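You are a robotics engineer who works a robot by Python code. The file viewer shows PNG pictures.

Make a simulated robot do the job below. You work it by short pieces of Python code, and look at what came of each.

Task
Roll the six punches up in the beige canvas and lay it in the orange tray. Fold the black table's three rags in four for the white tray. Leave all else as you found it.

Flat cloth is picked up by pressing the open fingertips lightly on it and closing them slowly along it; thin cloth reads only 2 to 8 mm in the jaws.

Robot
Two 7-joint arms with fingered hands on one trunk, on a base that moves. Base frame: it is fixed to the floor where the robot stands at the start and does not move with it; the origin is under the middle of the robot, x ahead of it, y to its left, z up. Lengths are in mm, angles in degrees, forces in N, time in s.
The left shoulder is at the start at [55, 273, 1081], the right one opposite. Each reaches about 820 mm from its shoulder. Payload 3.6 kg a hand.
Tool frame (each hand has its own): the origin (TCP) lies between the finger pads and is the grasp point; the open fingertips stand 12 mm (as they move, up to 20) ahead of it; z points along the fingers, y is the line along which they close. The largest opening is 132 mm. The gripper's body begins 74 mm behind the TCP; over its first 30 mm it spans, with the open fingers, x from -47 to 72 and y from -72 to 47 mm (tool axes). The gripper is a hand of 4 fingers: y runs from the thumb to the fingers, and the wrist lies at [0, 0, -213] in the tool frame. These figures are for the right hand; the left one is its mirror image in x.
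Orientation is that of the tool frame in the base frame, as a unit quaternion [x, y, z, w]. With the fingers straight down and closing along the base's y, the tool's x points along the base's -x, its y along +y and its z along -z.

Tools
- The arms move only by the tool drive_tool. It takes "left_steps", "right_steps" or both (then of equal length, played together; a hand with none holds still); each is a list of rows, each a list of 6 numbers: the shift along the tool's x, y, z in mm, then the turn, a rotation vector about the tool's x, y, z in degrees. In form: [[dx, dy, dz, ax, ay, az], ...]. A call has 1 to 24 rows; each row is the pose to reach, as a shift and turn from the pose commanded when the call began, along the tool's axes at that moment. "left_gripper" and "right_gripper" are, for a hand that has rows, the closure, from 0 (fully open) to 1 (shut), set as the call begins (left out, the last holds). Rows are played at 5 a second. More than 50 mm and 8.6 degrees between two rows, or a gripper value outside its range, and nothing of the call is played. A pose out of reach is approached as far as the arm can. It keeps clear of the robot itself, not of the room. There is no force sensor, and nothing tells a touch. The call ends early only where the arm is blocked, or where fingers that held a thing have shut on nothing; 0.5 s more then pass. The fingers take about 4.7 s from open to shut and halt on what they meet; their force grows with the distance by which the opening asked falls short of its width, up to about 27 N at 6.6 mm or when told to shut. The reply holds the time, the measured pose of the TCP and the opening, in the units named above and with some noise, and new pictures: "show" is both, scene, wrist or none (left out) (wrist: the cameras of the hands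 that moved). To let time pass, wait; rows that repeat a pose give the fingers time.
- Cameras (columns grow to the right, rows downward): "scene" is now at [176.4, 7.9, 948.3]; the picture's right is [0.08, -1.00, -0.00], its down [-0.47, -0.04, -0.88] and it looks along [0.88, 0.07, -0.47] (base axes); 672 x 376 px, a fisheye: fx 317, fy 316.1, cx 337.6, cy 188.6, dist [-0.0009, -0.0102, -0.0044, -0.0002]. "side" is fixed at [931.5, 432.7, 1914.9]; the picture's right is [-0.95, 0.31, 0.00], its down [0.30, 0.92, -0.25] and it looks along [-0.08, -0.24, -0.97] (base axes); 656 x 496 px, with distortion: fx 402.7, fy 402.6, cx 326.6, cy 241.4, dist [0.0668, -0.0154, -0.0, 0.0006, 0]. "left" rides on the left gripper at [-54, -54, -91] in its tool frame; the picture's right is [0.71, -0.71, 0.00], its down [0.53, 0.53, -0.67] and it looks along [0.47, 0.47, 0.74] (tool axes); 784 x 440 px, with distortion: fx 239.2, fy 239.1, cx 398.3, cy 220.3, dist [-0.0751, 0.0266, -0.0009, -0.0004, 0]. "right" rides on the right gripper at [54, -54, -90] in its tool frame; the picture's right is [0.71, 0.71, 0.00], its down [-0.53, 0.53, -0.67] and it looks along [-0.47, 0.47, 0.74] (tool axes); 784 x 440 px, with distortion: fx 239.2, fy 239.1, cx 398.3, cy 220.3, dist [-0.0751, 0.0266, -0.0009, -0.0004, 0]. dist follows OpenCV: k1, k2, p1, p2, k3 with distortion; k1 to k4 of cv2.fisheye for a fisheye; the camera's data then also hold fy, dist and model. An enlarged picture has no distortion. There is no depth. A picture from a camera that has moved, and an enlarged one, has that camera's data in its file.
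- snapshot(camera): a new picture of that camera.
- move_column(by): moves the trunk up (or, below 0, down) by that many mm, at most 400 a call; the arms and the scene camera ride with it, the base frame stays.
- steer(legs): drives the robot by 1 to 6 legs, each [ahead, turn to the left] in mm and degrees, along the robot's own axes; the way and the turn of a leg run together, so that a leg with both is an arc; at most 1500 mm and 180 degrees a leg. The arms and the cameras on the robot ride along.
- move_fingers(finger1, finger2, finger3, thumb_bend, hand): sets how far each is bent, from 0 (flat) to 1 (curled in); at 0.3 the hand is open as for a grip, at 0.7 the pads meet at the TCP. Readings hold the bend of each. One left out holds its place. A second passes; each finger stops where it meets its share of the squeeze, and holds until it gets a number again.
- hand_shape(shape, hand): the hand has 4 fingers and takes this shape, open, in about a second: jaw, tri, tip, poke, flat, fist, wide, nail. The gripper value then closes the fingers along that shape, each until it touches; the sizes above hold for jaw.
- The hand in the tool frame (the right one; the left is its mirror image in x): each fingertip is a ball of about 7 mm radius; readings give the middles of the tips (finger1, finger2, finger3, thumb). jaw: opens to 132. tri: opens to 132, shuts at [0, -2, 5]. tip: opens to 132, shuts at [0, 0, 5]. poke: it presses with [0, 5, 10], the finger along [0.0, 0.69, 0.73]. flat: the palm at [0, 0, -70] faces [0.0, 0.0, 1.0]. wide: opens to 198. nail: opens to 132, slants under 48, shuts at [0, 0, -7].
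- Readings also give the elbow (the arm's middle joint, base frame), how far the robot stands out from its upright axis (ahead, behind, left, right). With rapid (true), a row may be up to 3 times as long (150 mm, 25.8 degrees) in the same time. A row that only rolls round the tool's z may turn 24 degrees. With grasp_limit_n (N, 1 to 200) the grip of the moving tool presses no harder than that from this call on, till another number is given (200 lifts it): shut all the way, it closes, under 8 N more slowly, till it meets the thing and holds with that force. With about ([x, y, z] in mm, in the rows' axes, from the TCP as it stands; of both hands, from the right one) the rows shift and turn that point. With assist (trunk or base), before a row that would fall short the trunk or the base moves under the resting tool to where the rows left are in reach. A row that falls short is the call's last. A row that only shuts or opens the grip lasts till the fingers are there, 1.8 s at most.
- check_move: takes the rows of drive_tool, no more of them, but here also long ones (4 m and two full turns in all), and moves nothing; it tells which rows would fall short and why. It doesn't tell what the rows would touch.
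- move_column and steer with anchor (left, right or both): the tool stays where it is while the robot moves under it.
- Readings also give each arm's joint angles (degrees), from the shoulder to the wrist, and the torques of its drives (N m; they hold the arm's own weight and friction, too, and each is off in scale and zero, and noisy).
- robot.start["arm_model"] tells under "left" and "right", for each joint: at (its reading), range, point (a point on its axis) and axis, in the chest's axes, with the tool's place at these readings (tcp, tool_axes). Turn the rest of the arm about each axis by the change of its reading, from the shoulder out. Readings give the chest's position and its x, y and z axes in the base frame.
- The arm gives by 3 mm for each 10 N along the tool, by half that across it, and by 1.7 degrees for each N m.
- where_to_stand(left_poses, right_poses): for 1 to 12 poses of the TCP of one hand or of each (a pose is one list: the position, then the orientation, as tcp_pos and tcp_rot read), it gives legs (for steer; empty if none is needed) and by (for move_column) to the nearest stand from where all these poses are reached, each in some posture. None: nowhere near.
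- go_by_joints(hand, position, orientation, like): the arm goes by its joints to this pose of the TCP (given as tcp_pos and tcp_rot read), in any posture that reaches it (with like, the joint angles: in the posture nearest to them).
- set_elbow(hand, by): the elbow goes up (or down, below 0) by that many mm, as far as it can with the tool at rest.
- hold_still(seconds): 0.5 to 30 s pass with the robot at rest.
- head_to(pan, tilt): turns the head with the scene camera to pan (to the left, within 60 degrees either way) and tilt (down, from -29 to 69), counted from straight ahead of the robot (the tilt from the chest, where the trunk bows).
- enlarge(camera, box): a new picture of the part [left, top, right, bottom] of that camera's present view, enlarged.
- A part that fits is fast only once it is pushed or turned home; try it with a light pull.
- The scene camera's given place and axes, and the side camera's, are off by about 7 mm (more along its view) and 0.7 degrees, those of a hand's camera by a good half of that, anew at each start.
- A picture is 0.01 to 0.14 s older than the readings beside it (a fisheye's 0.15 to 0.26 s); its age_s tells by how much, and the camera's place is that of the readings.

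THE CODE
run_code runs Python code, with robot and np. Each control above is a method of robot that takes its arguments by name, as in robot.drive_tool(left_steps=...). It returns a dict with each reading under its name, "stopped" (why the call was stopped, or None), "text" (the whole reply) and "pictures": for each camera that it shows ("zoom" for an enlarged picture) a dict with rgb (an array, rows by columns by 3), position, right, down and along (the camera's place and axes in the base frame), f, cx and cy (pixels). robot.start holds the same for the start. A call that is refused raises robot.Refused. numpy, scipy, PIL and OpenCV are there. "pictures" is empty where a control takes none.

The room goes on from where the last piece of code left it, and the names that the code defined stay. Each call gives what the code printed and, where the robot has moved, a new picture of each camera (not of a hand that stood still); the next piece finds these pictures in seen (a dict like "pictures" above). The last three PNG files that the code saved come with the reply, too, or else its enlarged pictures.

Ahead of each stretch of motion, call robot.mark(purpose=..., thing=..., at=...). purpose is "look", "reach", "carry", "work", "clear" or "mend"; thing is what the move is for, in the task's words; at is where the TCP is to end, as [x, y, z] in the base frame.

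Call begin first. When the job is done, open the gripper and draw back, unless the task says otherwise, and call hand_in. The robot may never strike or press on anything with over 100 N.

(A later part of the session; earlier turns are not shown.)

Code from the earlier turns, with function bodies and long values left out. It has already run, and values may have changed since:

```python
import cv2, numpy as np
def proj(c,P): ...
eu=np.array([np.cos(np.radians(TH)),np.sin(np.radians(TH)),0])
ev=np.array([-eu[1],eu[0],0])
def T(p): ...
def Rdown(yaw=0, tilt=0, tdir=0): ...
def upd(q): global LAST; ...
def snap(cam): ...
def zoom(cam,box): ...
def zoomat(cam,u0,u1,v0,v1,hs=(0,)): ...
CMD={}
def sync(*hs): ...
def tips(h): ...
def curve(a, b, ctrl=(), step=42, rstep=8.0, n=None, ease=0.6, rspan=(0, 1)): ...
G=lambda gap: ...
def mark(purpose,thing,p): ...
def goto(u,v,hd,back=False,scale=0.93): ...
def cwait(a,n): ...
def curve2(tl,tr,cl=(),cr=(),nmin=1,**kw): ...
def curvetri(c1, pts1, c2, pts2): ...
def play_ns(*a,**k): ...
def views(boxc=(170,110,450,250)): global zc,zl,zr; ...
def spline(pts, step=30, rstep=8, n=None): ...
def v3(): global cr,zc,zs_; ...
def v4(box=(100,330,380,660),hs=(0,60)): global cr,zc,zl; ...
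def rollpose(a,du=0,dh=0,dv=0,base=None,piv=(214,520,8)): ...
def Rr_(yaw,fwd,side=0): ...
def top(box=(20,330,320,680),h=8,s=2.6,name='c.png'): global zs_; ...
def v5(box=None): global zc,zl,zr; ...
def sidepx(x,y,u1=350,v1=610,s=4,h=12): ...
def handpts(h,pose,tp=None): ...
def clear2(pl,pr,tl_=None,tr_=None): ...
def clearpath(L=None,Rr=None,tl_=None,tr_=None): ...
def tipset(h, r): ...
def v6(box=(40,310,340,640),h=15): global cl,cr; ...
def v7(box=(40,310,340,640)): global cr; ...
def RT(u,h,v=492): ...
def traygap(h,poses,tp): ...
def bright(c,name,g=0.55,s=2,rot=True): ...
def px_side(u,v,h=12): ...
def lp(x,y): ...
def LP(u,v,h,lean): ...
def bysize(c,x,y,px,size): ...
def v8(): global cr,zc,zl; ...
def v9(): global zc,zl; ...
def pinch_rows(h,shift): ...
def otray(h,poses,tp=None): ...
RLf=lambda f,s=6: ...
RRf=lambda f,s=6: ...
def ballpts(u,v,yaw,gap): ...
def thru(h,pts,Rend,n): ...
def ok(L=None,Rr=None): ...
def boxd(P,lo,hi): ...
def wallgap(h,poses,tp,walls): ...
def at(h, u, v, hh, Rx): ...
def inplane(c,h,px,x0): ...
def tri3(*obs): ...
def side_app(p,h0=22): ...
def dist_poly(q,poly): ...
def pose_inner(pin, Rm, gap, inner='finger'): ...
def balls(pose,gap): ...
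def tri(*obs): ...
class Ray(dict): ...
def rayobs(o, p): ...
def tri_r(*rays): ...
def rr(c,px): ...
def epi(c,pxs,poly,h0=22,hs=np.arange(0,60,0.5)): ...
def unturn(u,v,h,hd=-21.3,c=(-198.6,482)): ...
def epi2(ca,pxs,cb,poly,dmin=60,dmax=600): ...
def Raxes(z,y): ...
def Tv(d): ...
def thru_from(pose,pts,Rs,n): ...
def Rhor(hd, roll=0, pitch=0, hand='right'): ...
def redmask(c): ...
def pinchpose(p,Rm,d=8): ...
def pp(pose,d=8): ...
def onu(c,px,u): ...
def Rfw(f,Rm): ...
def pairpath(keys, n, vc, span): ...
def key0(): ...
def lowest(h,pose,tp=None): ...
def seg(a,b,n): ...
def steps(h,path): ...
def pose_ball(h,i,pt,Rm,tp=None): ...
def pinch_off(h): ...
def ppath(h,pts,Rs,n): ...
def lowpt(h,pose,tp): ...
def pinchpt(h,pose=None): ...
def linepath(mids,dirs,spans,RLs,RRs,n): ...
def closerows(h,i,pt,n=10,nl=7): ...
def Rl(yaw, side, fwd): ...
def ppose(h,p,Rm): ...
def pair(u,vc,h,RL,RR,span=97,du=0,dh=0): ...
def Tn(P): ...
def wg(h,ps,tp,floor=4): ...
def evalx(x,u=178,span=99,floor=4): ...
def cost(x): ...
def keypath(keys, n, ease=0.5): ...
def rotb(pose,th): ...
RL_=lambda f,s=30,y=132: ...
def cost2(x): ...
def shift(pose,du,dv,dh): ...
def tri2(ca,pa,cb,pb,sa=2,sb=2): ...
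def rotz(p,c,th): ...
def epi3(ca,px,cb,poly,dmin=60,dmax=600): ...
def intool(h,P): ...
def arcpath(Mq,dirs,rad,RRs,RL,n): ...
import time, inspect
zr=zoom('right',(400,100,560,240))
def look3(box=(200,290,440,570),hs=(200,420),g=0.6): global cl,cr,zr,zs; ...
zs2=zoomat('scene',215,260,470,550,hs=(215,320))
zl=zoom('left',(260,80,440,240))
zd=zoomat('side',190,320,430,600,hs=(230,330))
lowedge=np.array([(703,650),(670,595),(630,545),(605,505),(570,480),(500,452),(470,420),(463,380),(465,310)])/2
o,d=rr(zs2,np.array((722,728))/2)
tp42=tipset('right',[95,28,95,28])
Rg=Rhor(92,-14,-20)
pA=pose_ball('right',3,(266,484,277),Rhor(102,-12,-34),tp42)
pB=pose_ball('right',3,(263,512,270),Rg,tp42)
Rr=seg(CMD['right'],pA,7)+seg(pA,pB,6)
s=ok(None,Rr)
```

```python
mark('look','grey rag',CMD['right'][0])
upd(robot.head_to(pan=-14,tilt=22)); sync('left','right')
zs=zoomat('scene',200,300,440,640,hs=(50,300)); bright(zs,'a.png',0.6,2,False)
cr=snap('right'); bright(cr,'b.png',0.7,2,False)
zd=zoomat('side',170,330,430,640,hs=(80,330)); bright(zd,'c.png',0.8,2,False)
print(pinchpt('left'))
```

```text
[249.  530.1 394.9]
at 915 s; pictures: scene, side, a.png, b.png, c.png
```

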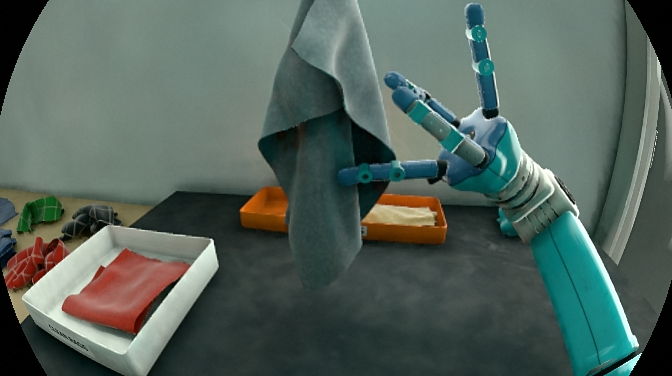

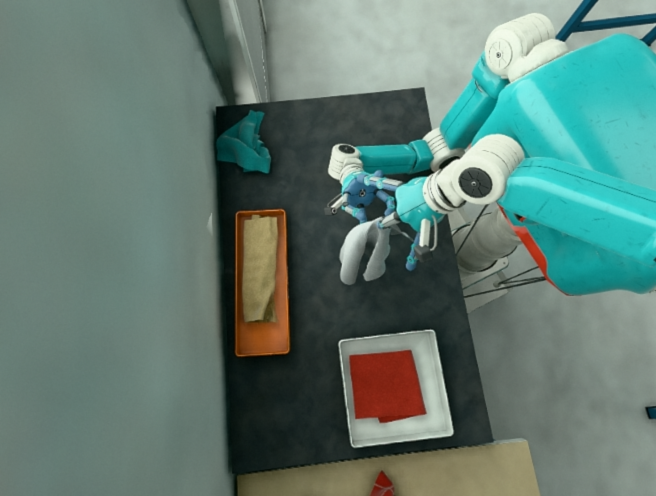

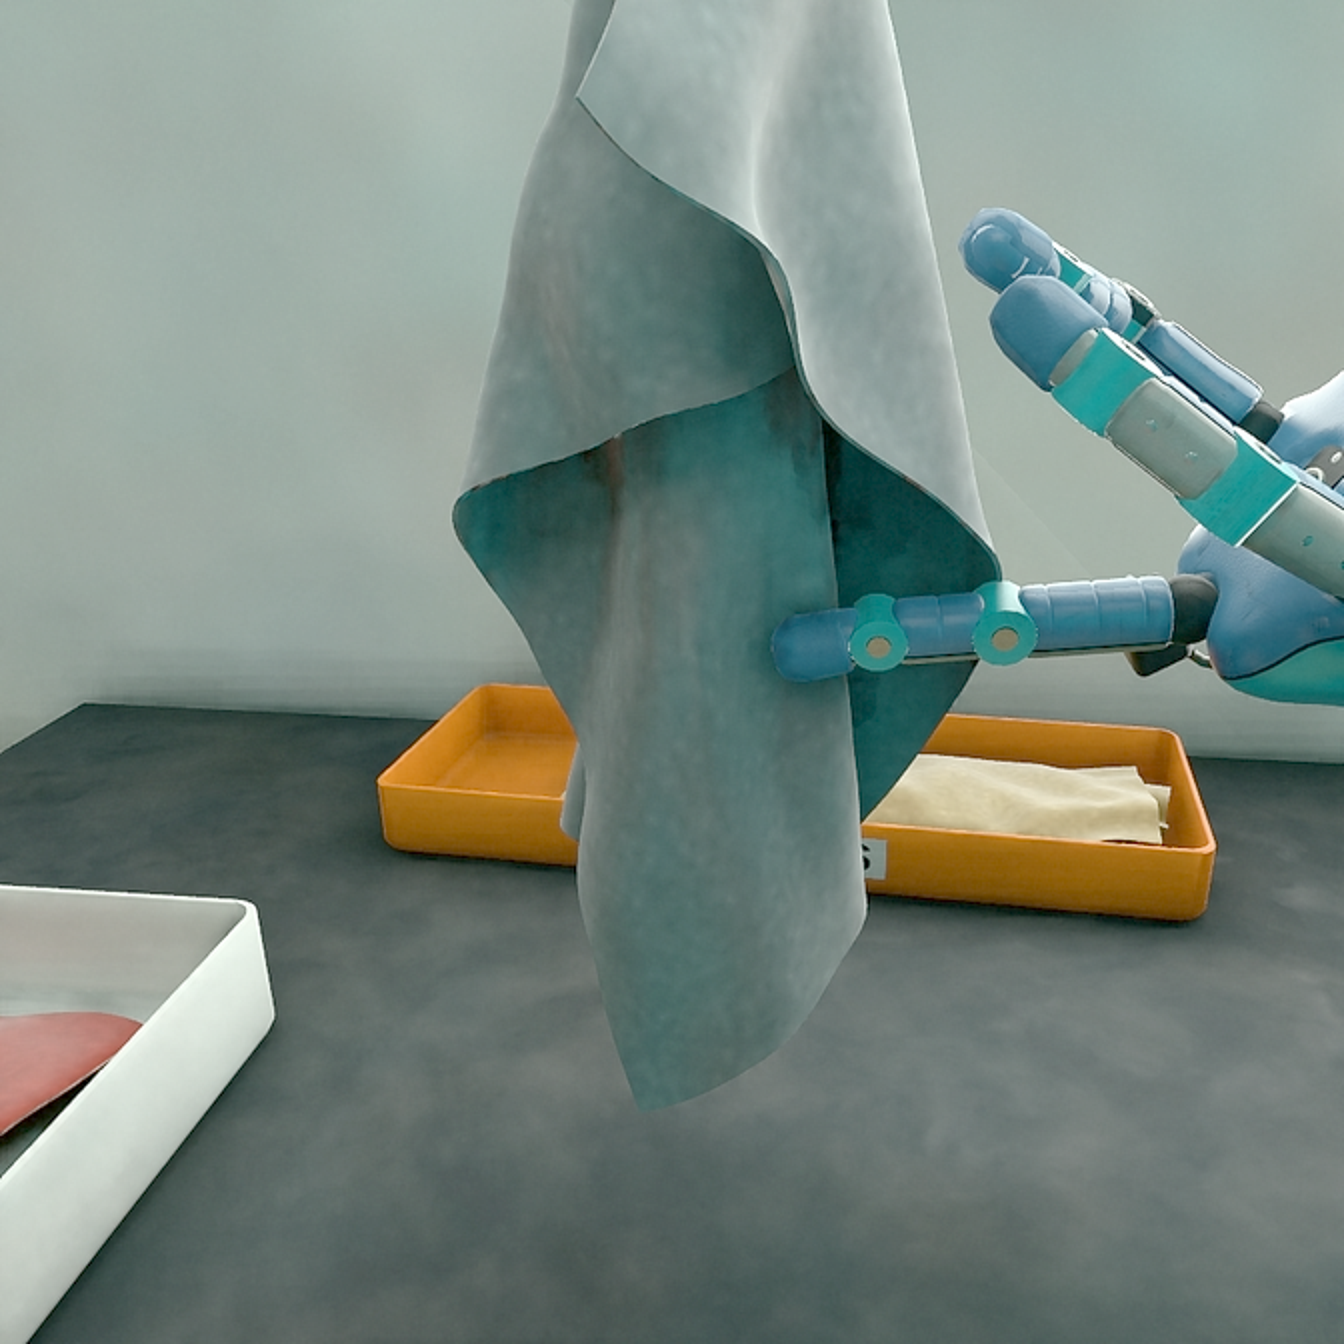

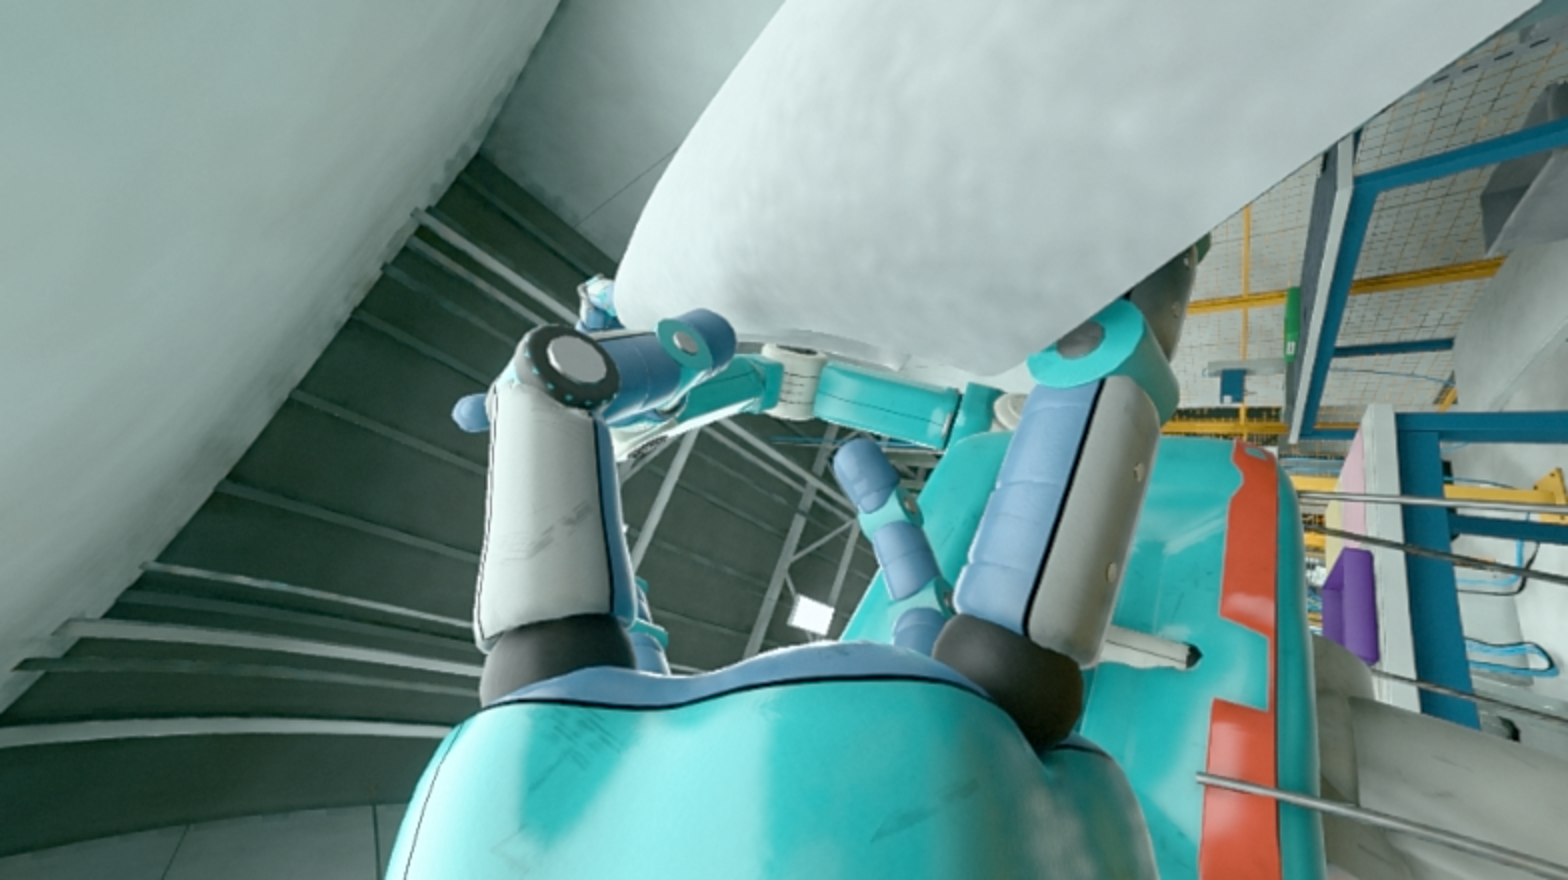

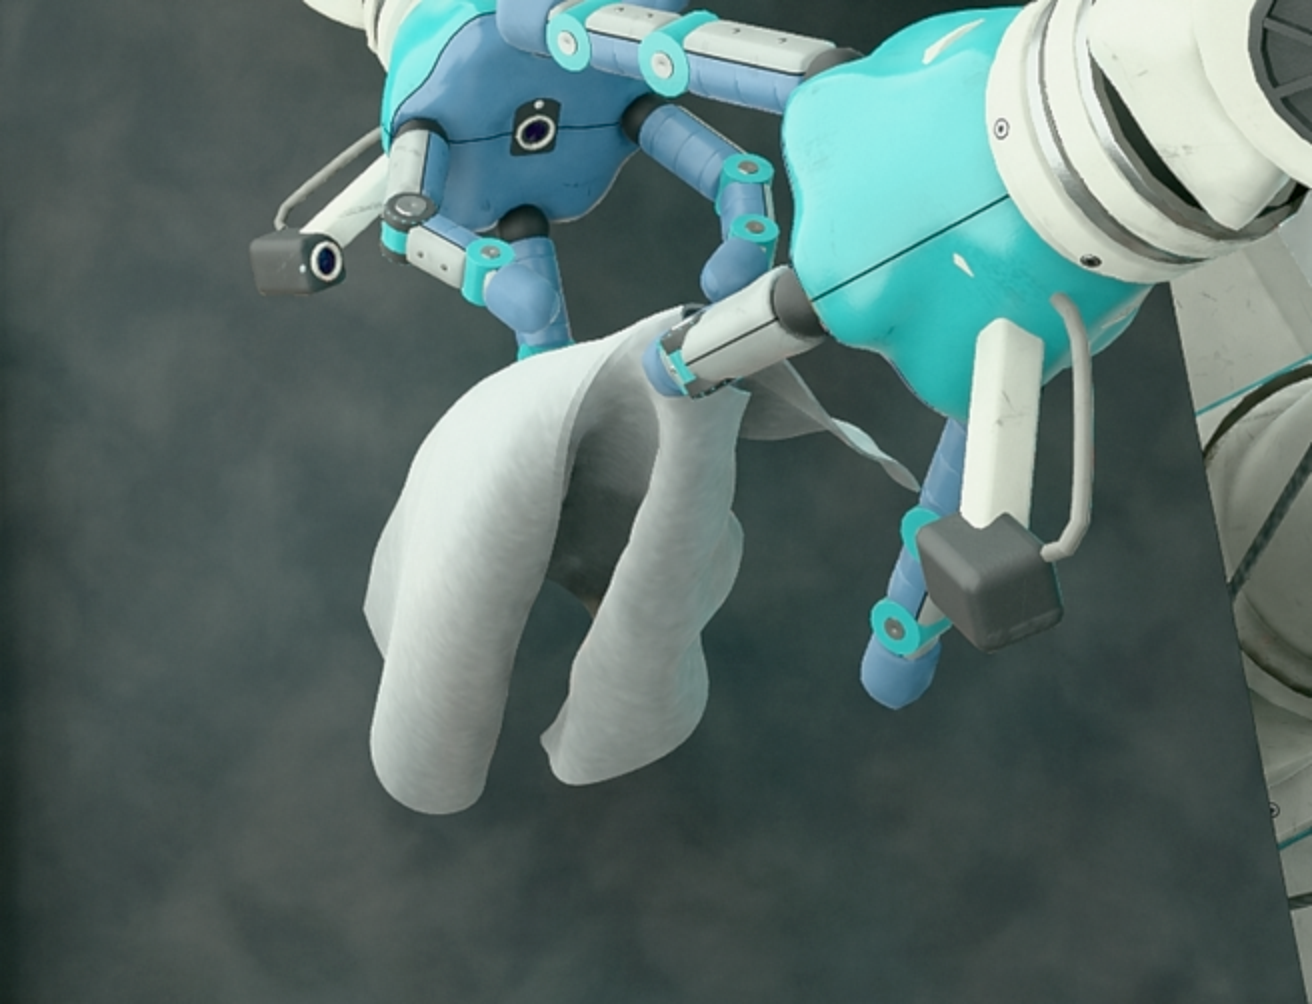

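```python
print('K1',tri2(zs,(577,95),zd,(918,490)))
tl=ppose('left',(270,555,405),Rdown(208,22,-25)); tr=ppose('right',(200,385,295),Rhor(66,-8,-8))
c1=CMD['right'][0]-ev*90
Rr=curve(CMD['right'],tr,ctrl=[c1],n=10,ease=0.3,rspan=(0.2,1))
L=[CMD['left']]*2+curve(CMD['left'],tl,n=15)
print(steps('left',L),steps('right',Rr),clearpath(L,Rr)); s=ok(L,Rr+[Rr[-1]]*7); print(s[:300])
if s.startswith('every'):
    mark('reach','grey rag: first corner',tr[0]); play_ns(L,Rr); time.sleep(2.5)
    upd(robot.head_to(pan=-18,tilt=8)); sync('left','right')
    zs=zoomat('scene',200,300,420,620,hs=(200,420)); bright(zs,'a.png',0.6,2,False)
    zr=zoom('right',(270,40,560,270)); bright(zr,'b.png',0.7,2,False)
    zd=zoomat('side',160,340,400,620,hs=(250,330)); bright(zd,'c.png',0.8,2,False)
```

```text
K1 (array([177.2, 546. , 295.5]), [0.6, 0.6])
(np.float64(2.7), np.float64(7.0)) (np.float64(23.6), np.float64(5.0)) [91, 94, 106, 120, 123, 125, 127, 129, 131, 133, 137, 143, 149, 148, 141, 135, 130]
right hand would fall short: row 10, 11, 12, 13, 14, 15, 16, 17 (row 10: joint 4 at its end (1 is at the shoulder); short by 10.0 mm and 5.0 degrees; the last pose is in reach with the trunk moved by 50.0 mm; with assist the robot looks for a place from which the rows are in reach)
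left fingertips a
at 915 s; pictures: scene, side
```

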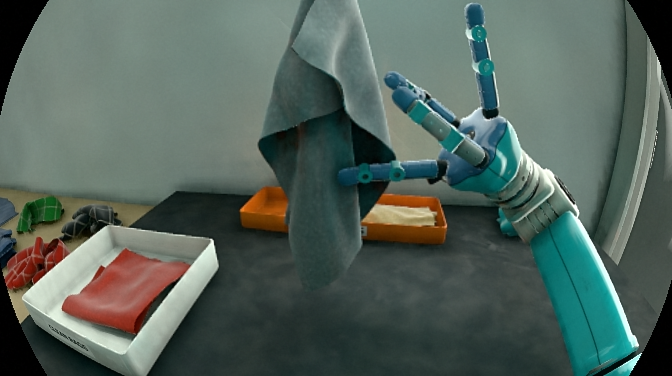

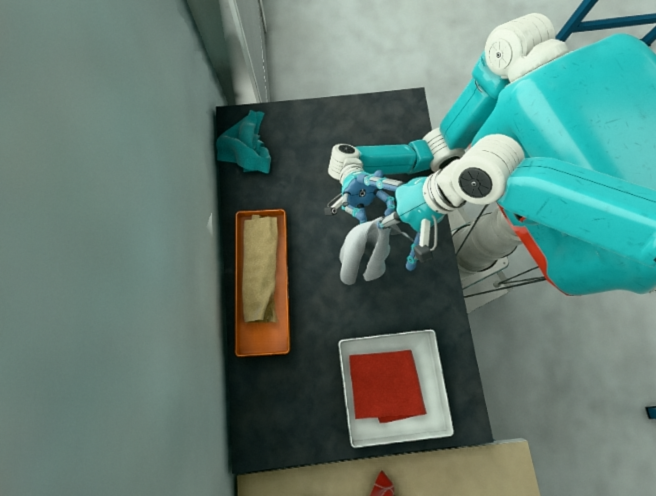

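```python
tl=ppose('left',(300,555,405),Rdown(208,24,-20)); tr=ppose('right',(238,395,297),Rhor(68,-8,-8))
c1=CMD['right'][0]-ev*80
Rr=curve(CMD['right'],tr,ctrl=[c1],n=10,ease=0.3,rspan=(0.2,1))
L=[CMD['left']]*2+curve(CMD['left'],tl,n=15)
print(steps('left',L),steps('right',Rr),clearpath(L,Rr)); s=ok(L,Rr+[Rr[-1]]*7); print(s[:300])
if s.startswith('every'):
    mark('reach','grey rag: first corner',tr[0]); play_ns(L,Rr); time.sleep(2.5)
    upd(robot.head_to(pan=-18,tilt=8)); sync('left','right')
    zs=zoomat('scene',230,330,420,620,hs=(200,420)); bright(zs,'a.png',0.6,2,False)
    zr=zoom('right',(270,40,560,270)); bright(zr,'b.png',0.7,2,False)
    zd=zoomat('side',190,370,400,620,hs=(250,330)); bright(zd,'c.png',0.8,2,False)
```

```text
(np.float64(4.4), np.float64(7.0)) (np.float64(20.3), np.float64(4.7)) [89, 90, 101, 112, 113, 114, 115, 116, 117, 116, 121, 126, 132, 138, 131, 125, 120]
every row is in reach
left fingertips at the last pose, as now bent (base frame): [[747.0, 263.0, 1235.0], [829.0, 285.0, 1251.0], [902.0, 316.0, 1281.0], [826.0, 292.0, 1251.0]]
right fingertips at the last pose, as now bent (base frame): [[746.0, 141.0, 1050.0], [711.0, 162.0, 1139.0], [711.0, 135
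left tcp [297.  555.4 412.3] err [-0.7  0.1  0.2] rot err 0.4 gap 0.0 tip h [389.9 405.4 435.5 405.5] q [ 147.   19. -128.   69.  -16.   54.  143.]
right tcp [236.  390.3 296. ] err [-0.2 -0.3  0.1] rot err 0.2 gap 42.4 tip h [204.3 293.3 383.2 300.8] q [  -0.    2.   18.  142.   78.  -67. -135.]
at 924 s; pictures: scene, right, left, side, a.png, b.png, c.png
```

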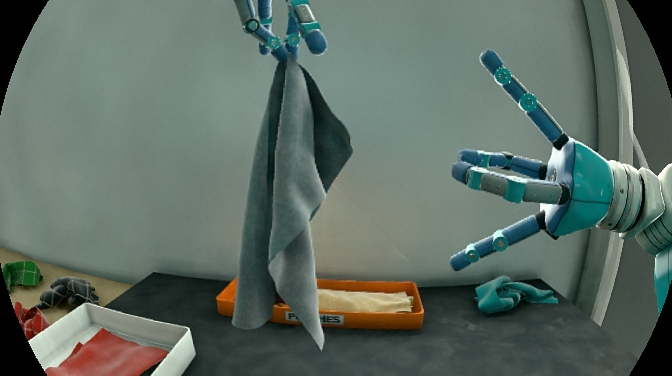

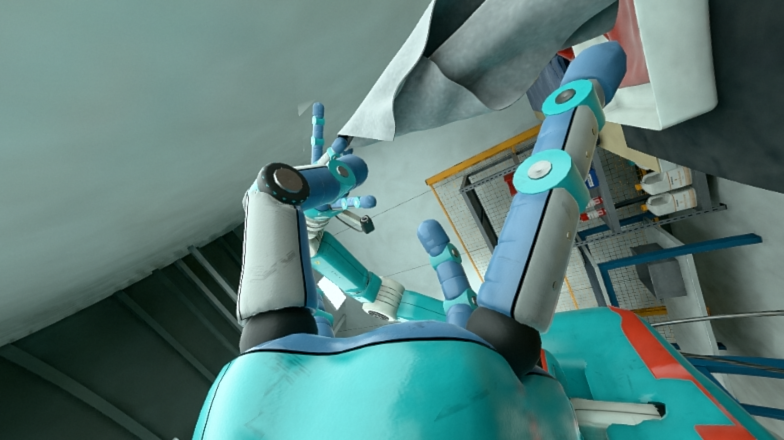

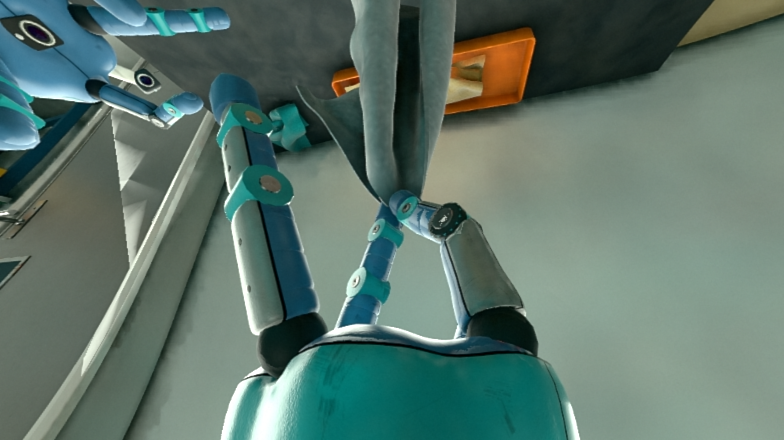

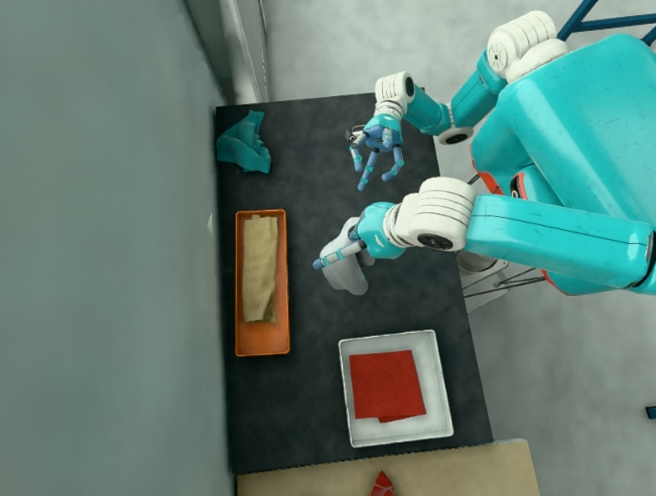

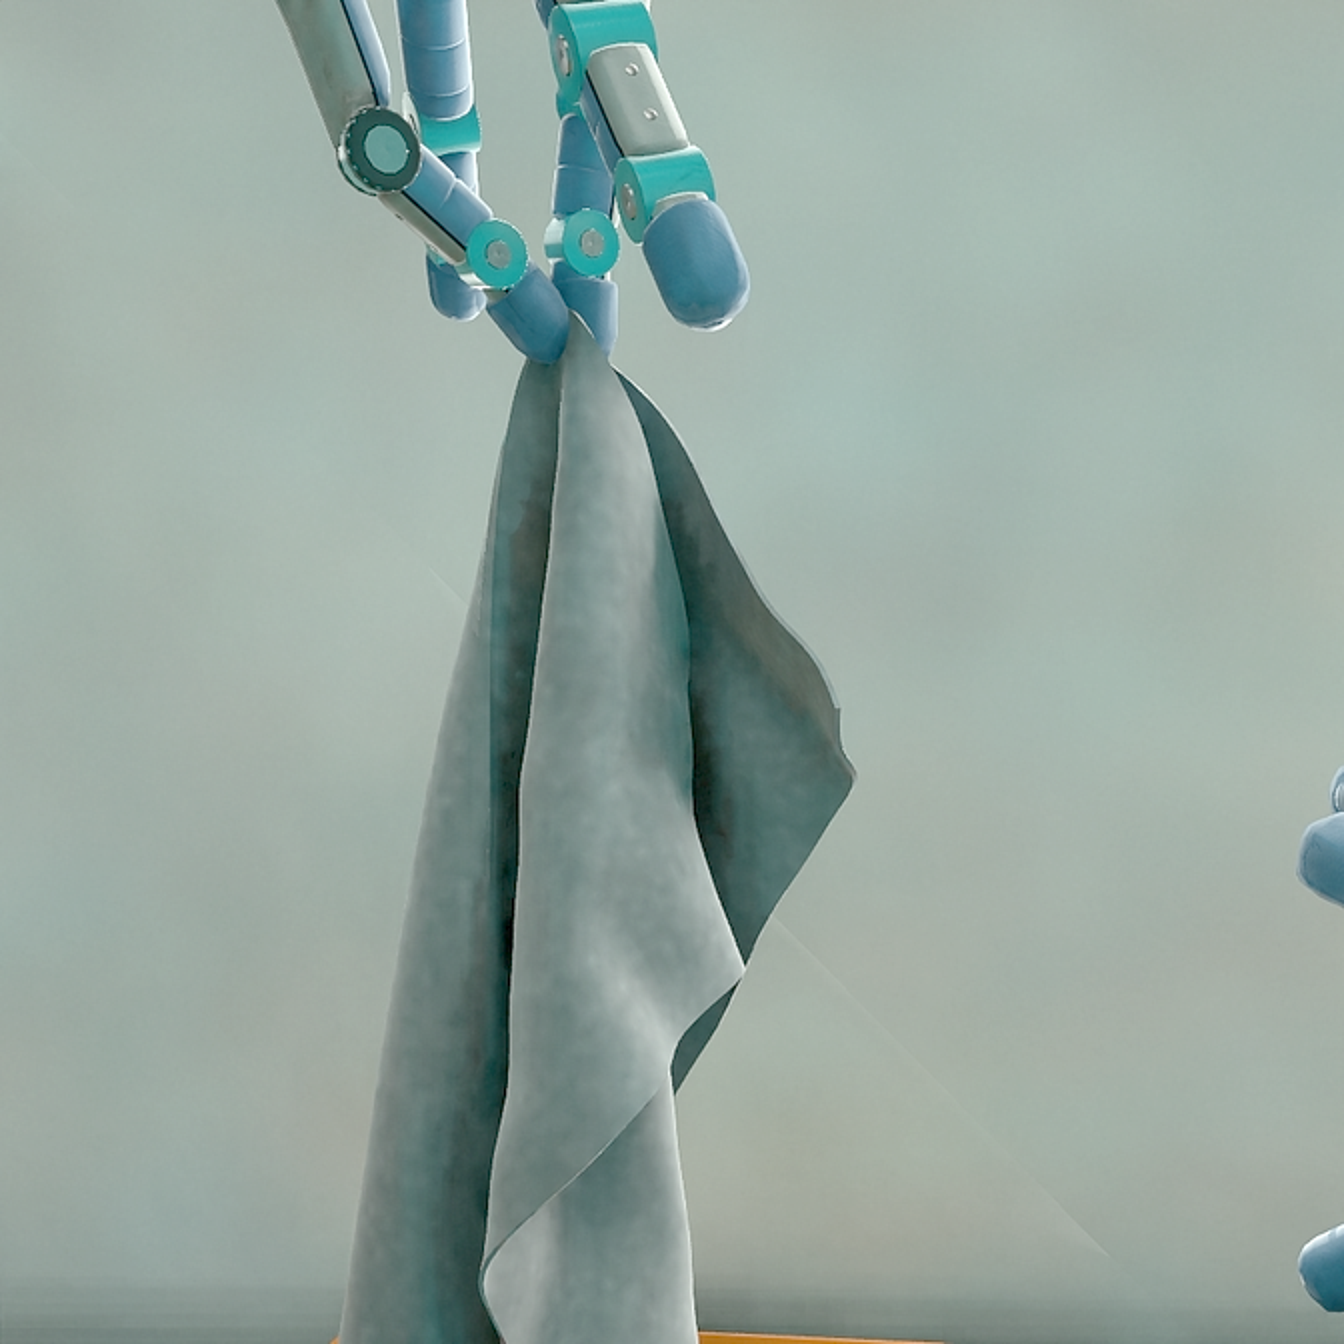

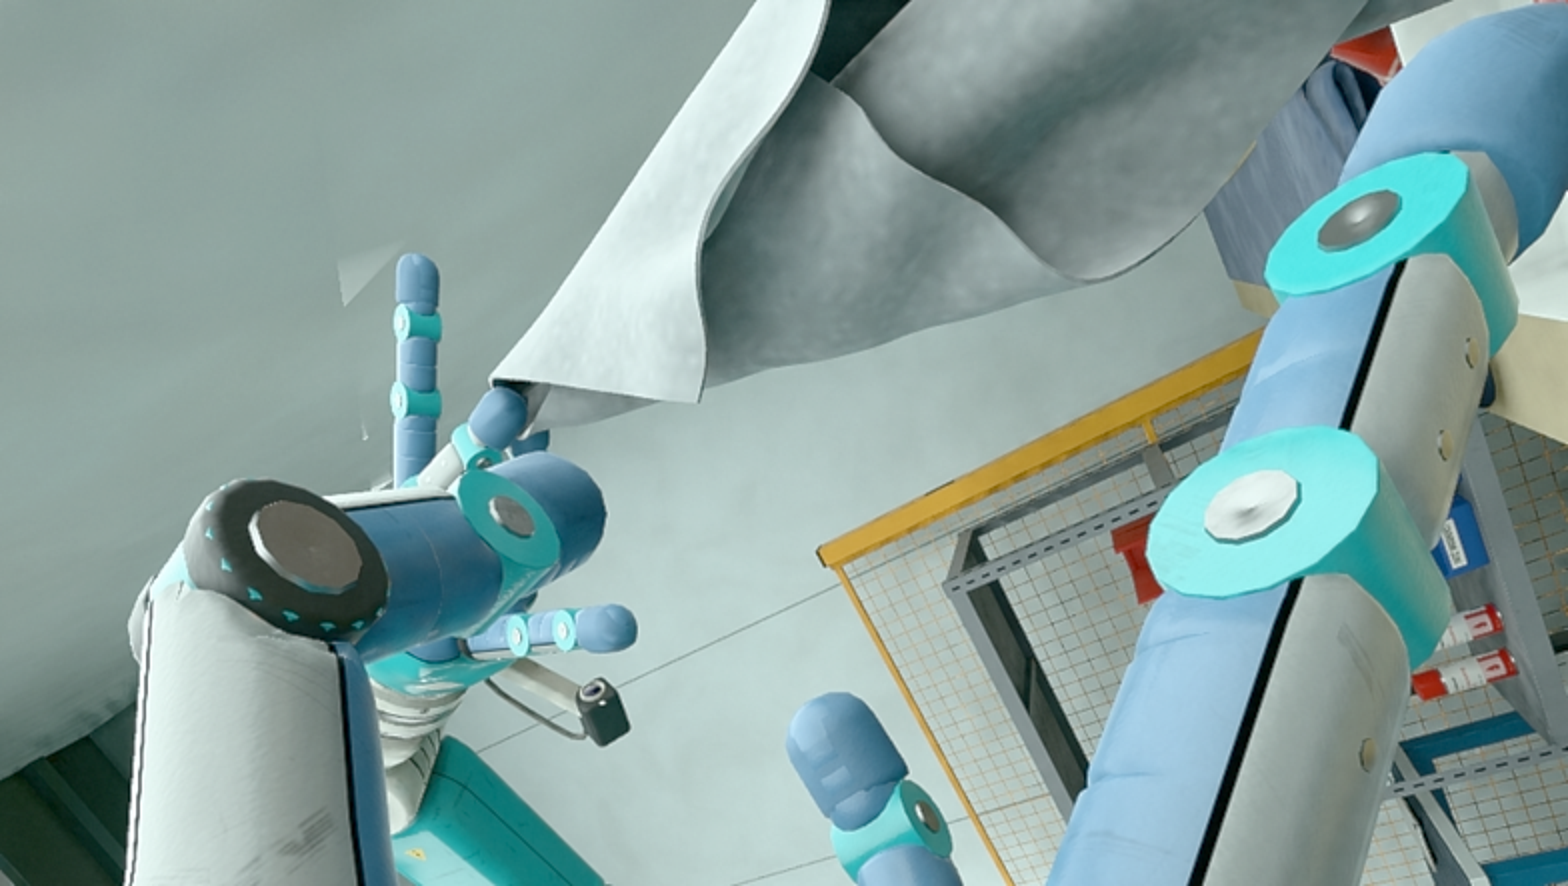

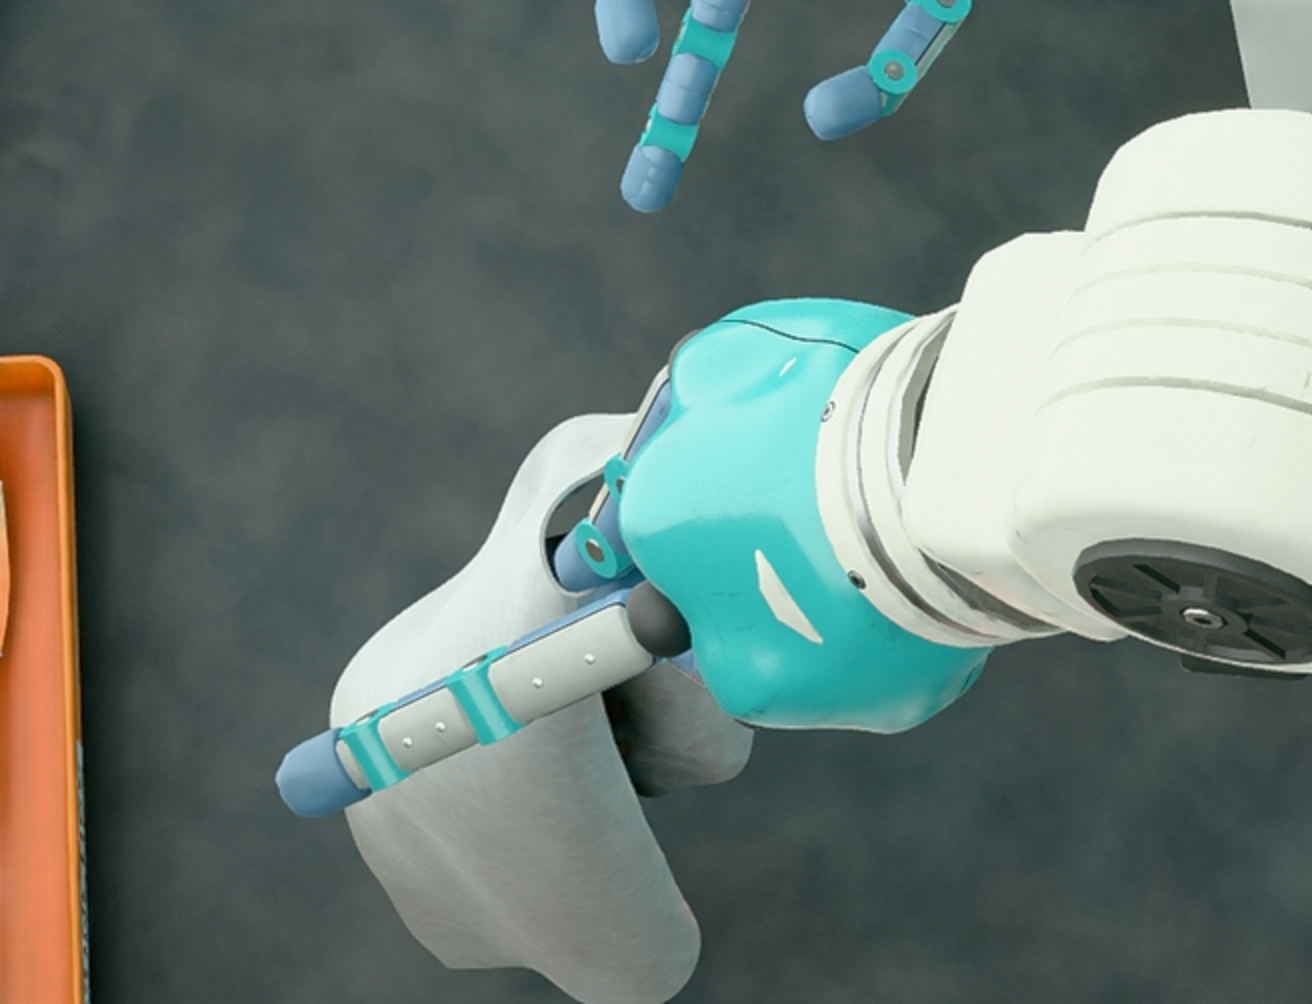

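```python
zl=zoom('left',(260,50,420,220)); bright(zl,'a.png',0.7,2,False)
print('K1',tri2(zs,(838,710),zr,(698,402)))
sideh=np.array([(838,710),(842,750),(856,775),(830,820),(775,915),(745,970),(700,1050),(676,1090)])/2
epi2(zr,np.array([(705,340),(697,270),(712,210),(760,135),(810,65)])/2,zs,sideh,80,300)
toph=np.array([(838,710),(820,665),(770,605),(720,510),(680,435),(640,390)])/2
epi2(zr,np.array([(660,398),(600,390),(550,383)])/2,zs,toph,80,330)
```

```text
K1 (array([272.2, 489.5, 318. ]), [2.5, 2.5])
[352.5 170. ] 0.2 [282.8 490.2 311.9]
[348.5 135. ] 0.1 [295.6 488.4 304.8]
[356. 105.] 0.5 [303.6 489.7 295.9]
[380.   67.5] 0.1 [310.8 497.6 281.6]
[405.   32.5] 0.1 [317.  505.4 267.7]
[330. 199.] 0.2 [278.8 501.9 334.3]
[300. 195.] 0.1 [290.3 514.  354.1]
[275.  191.5] 0.3 [301.1 523.5 371.8]
at 924 s; pictures: a.png
```

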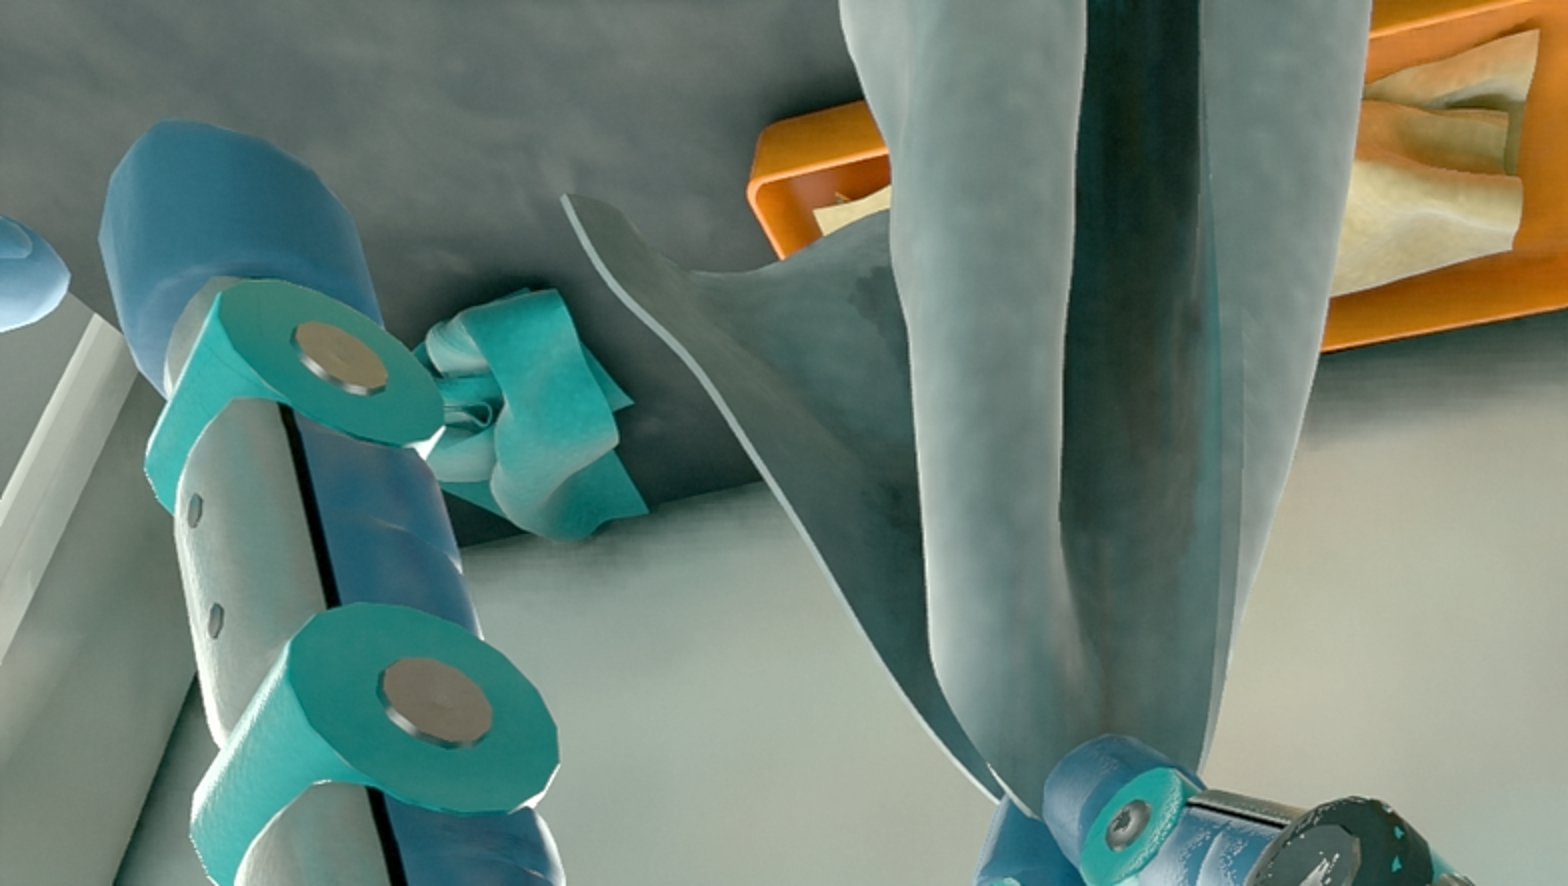

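```python
tp32=tipset('right',[95,23,95,23])
for hd,rl,pt in ((42,-22,-10),(48,-15,-10),(52,-10,-10),(48,-8,-14)):
    Rg=Rhor(hd,rl,pt); p2=pinchpose((294,496,324),Rg,6); p1=(p2[0]-42*Rg.apply([0,0,1]),Rg)
    Rr=curve(CMD['right'],p2,ctrl=[p1[0]-20*Rg.apply([0,0,1]),p1[0]],step=20,rstep=5,rspan=(0,0.7))
    print(hd,rl,pt,len(Rr),clearpath(None,Rr,None,tp32),ok(None,Rr)[:140].replace('\n',' '))
```

```text
42 -22 -10 9 [111, 97, 82, 66, 50, 35, 21, 12, 11] right hand would fall short: row 2, 3, 4, 5, 6, 7, 8 (row 2: joint 4 at its end (1 is at the shoulder); short by 6.0 mm and 2.0 degrees; ano
48 -15 -10 7 [108, 90, 71, 53, 37, 29, 25] right hand would fall short: row 3, 5 (row 3: joint 4 at its end (1 is at the shoulder); short by 17.0 mm and 5.0 degrees; another posture o
52 -10 -10 7 [109, 93, 76, 60, 47, 40, 36] every row is in reach right fingertips at the last pose, as now bent (base frame): [[823.0, 224.0, 1077.0], [792.0, 254.0, 1165.0], [780.0, 
48 -8 -14 7 [110, 94, 77, 61, 48, 41, 37] every row is in reach right fingertips at the last pose, as now bent (base frame): [[826.0, 229.0, 1077.0], [793.0, 256.0, 1166.0], [777.0,
at 924 s; pictures: scene, side
```

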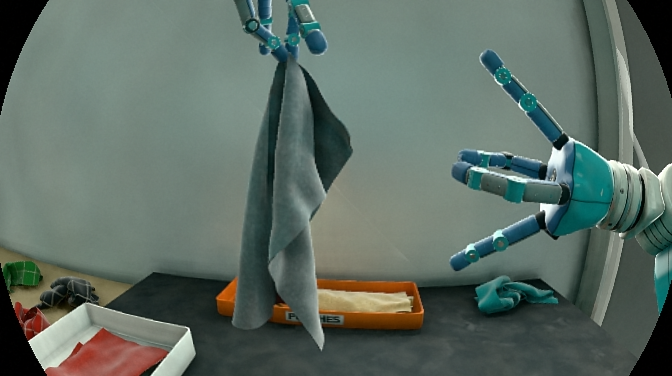

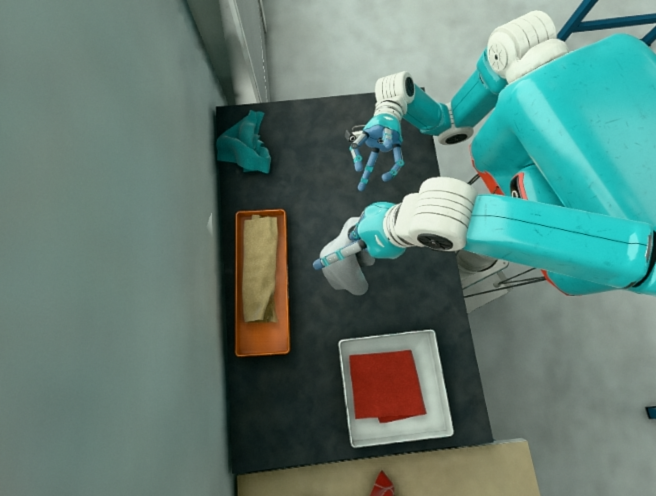

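```python
Rg=Rhor(48,-8,-14); p2=pinchpose((293,497,324),Rg,6); p1=(p2[0]-42*Rg.apply([0,0,1]),Rg)
Rr=curve(CMD['right'],p2,ctrl=[p1[0]-20*Rg.apply([0,0,1]),p1[0]],step=20,rstep=5,rspan=(0,0.7))
mark('reach','grey rag: first corner',p2[0]); play_ns(None,Rr); time.sleep(0.6)
print(T(tips('right')).round())
zs=zoomat('scene',260,310,440,560,hs=(260,400)); bright(zs,'a.png',0.6,2,False)
zr=zoom('right',(290,110,500,280)); bright(zr,'b.png',0.7,2,False)
zl=zoom('left',(230,30,420,220)); bright(zl,'c.png',0.7,2,False)
```

```text
right tcp [289.1 493.1 322.5] err [ 0.   0.4 -0. ] rot err 0.2 gap 42.4 tip h [231.9 320.4 407.7 327.7] q [   7.   -5.   -9.  135.   26.  -41. -117.]
[[310. 496. 232.]
 [272. 515. 320.]
 [264. 482. 408.]
 [312. 478. 328.]]
at 927 s; pictures: scene, right, side, a.png, b.png, c.png
```

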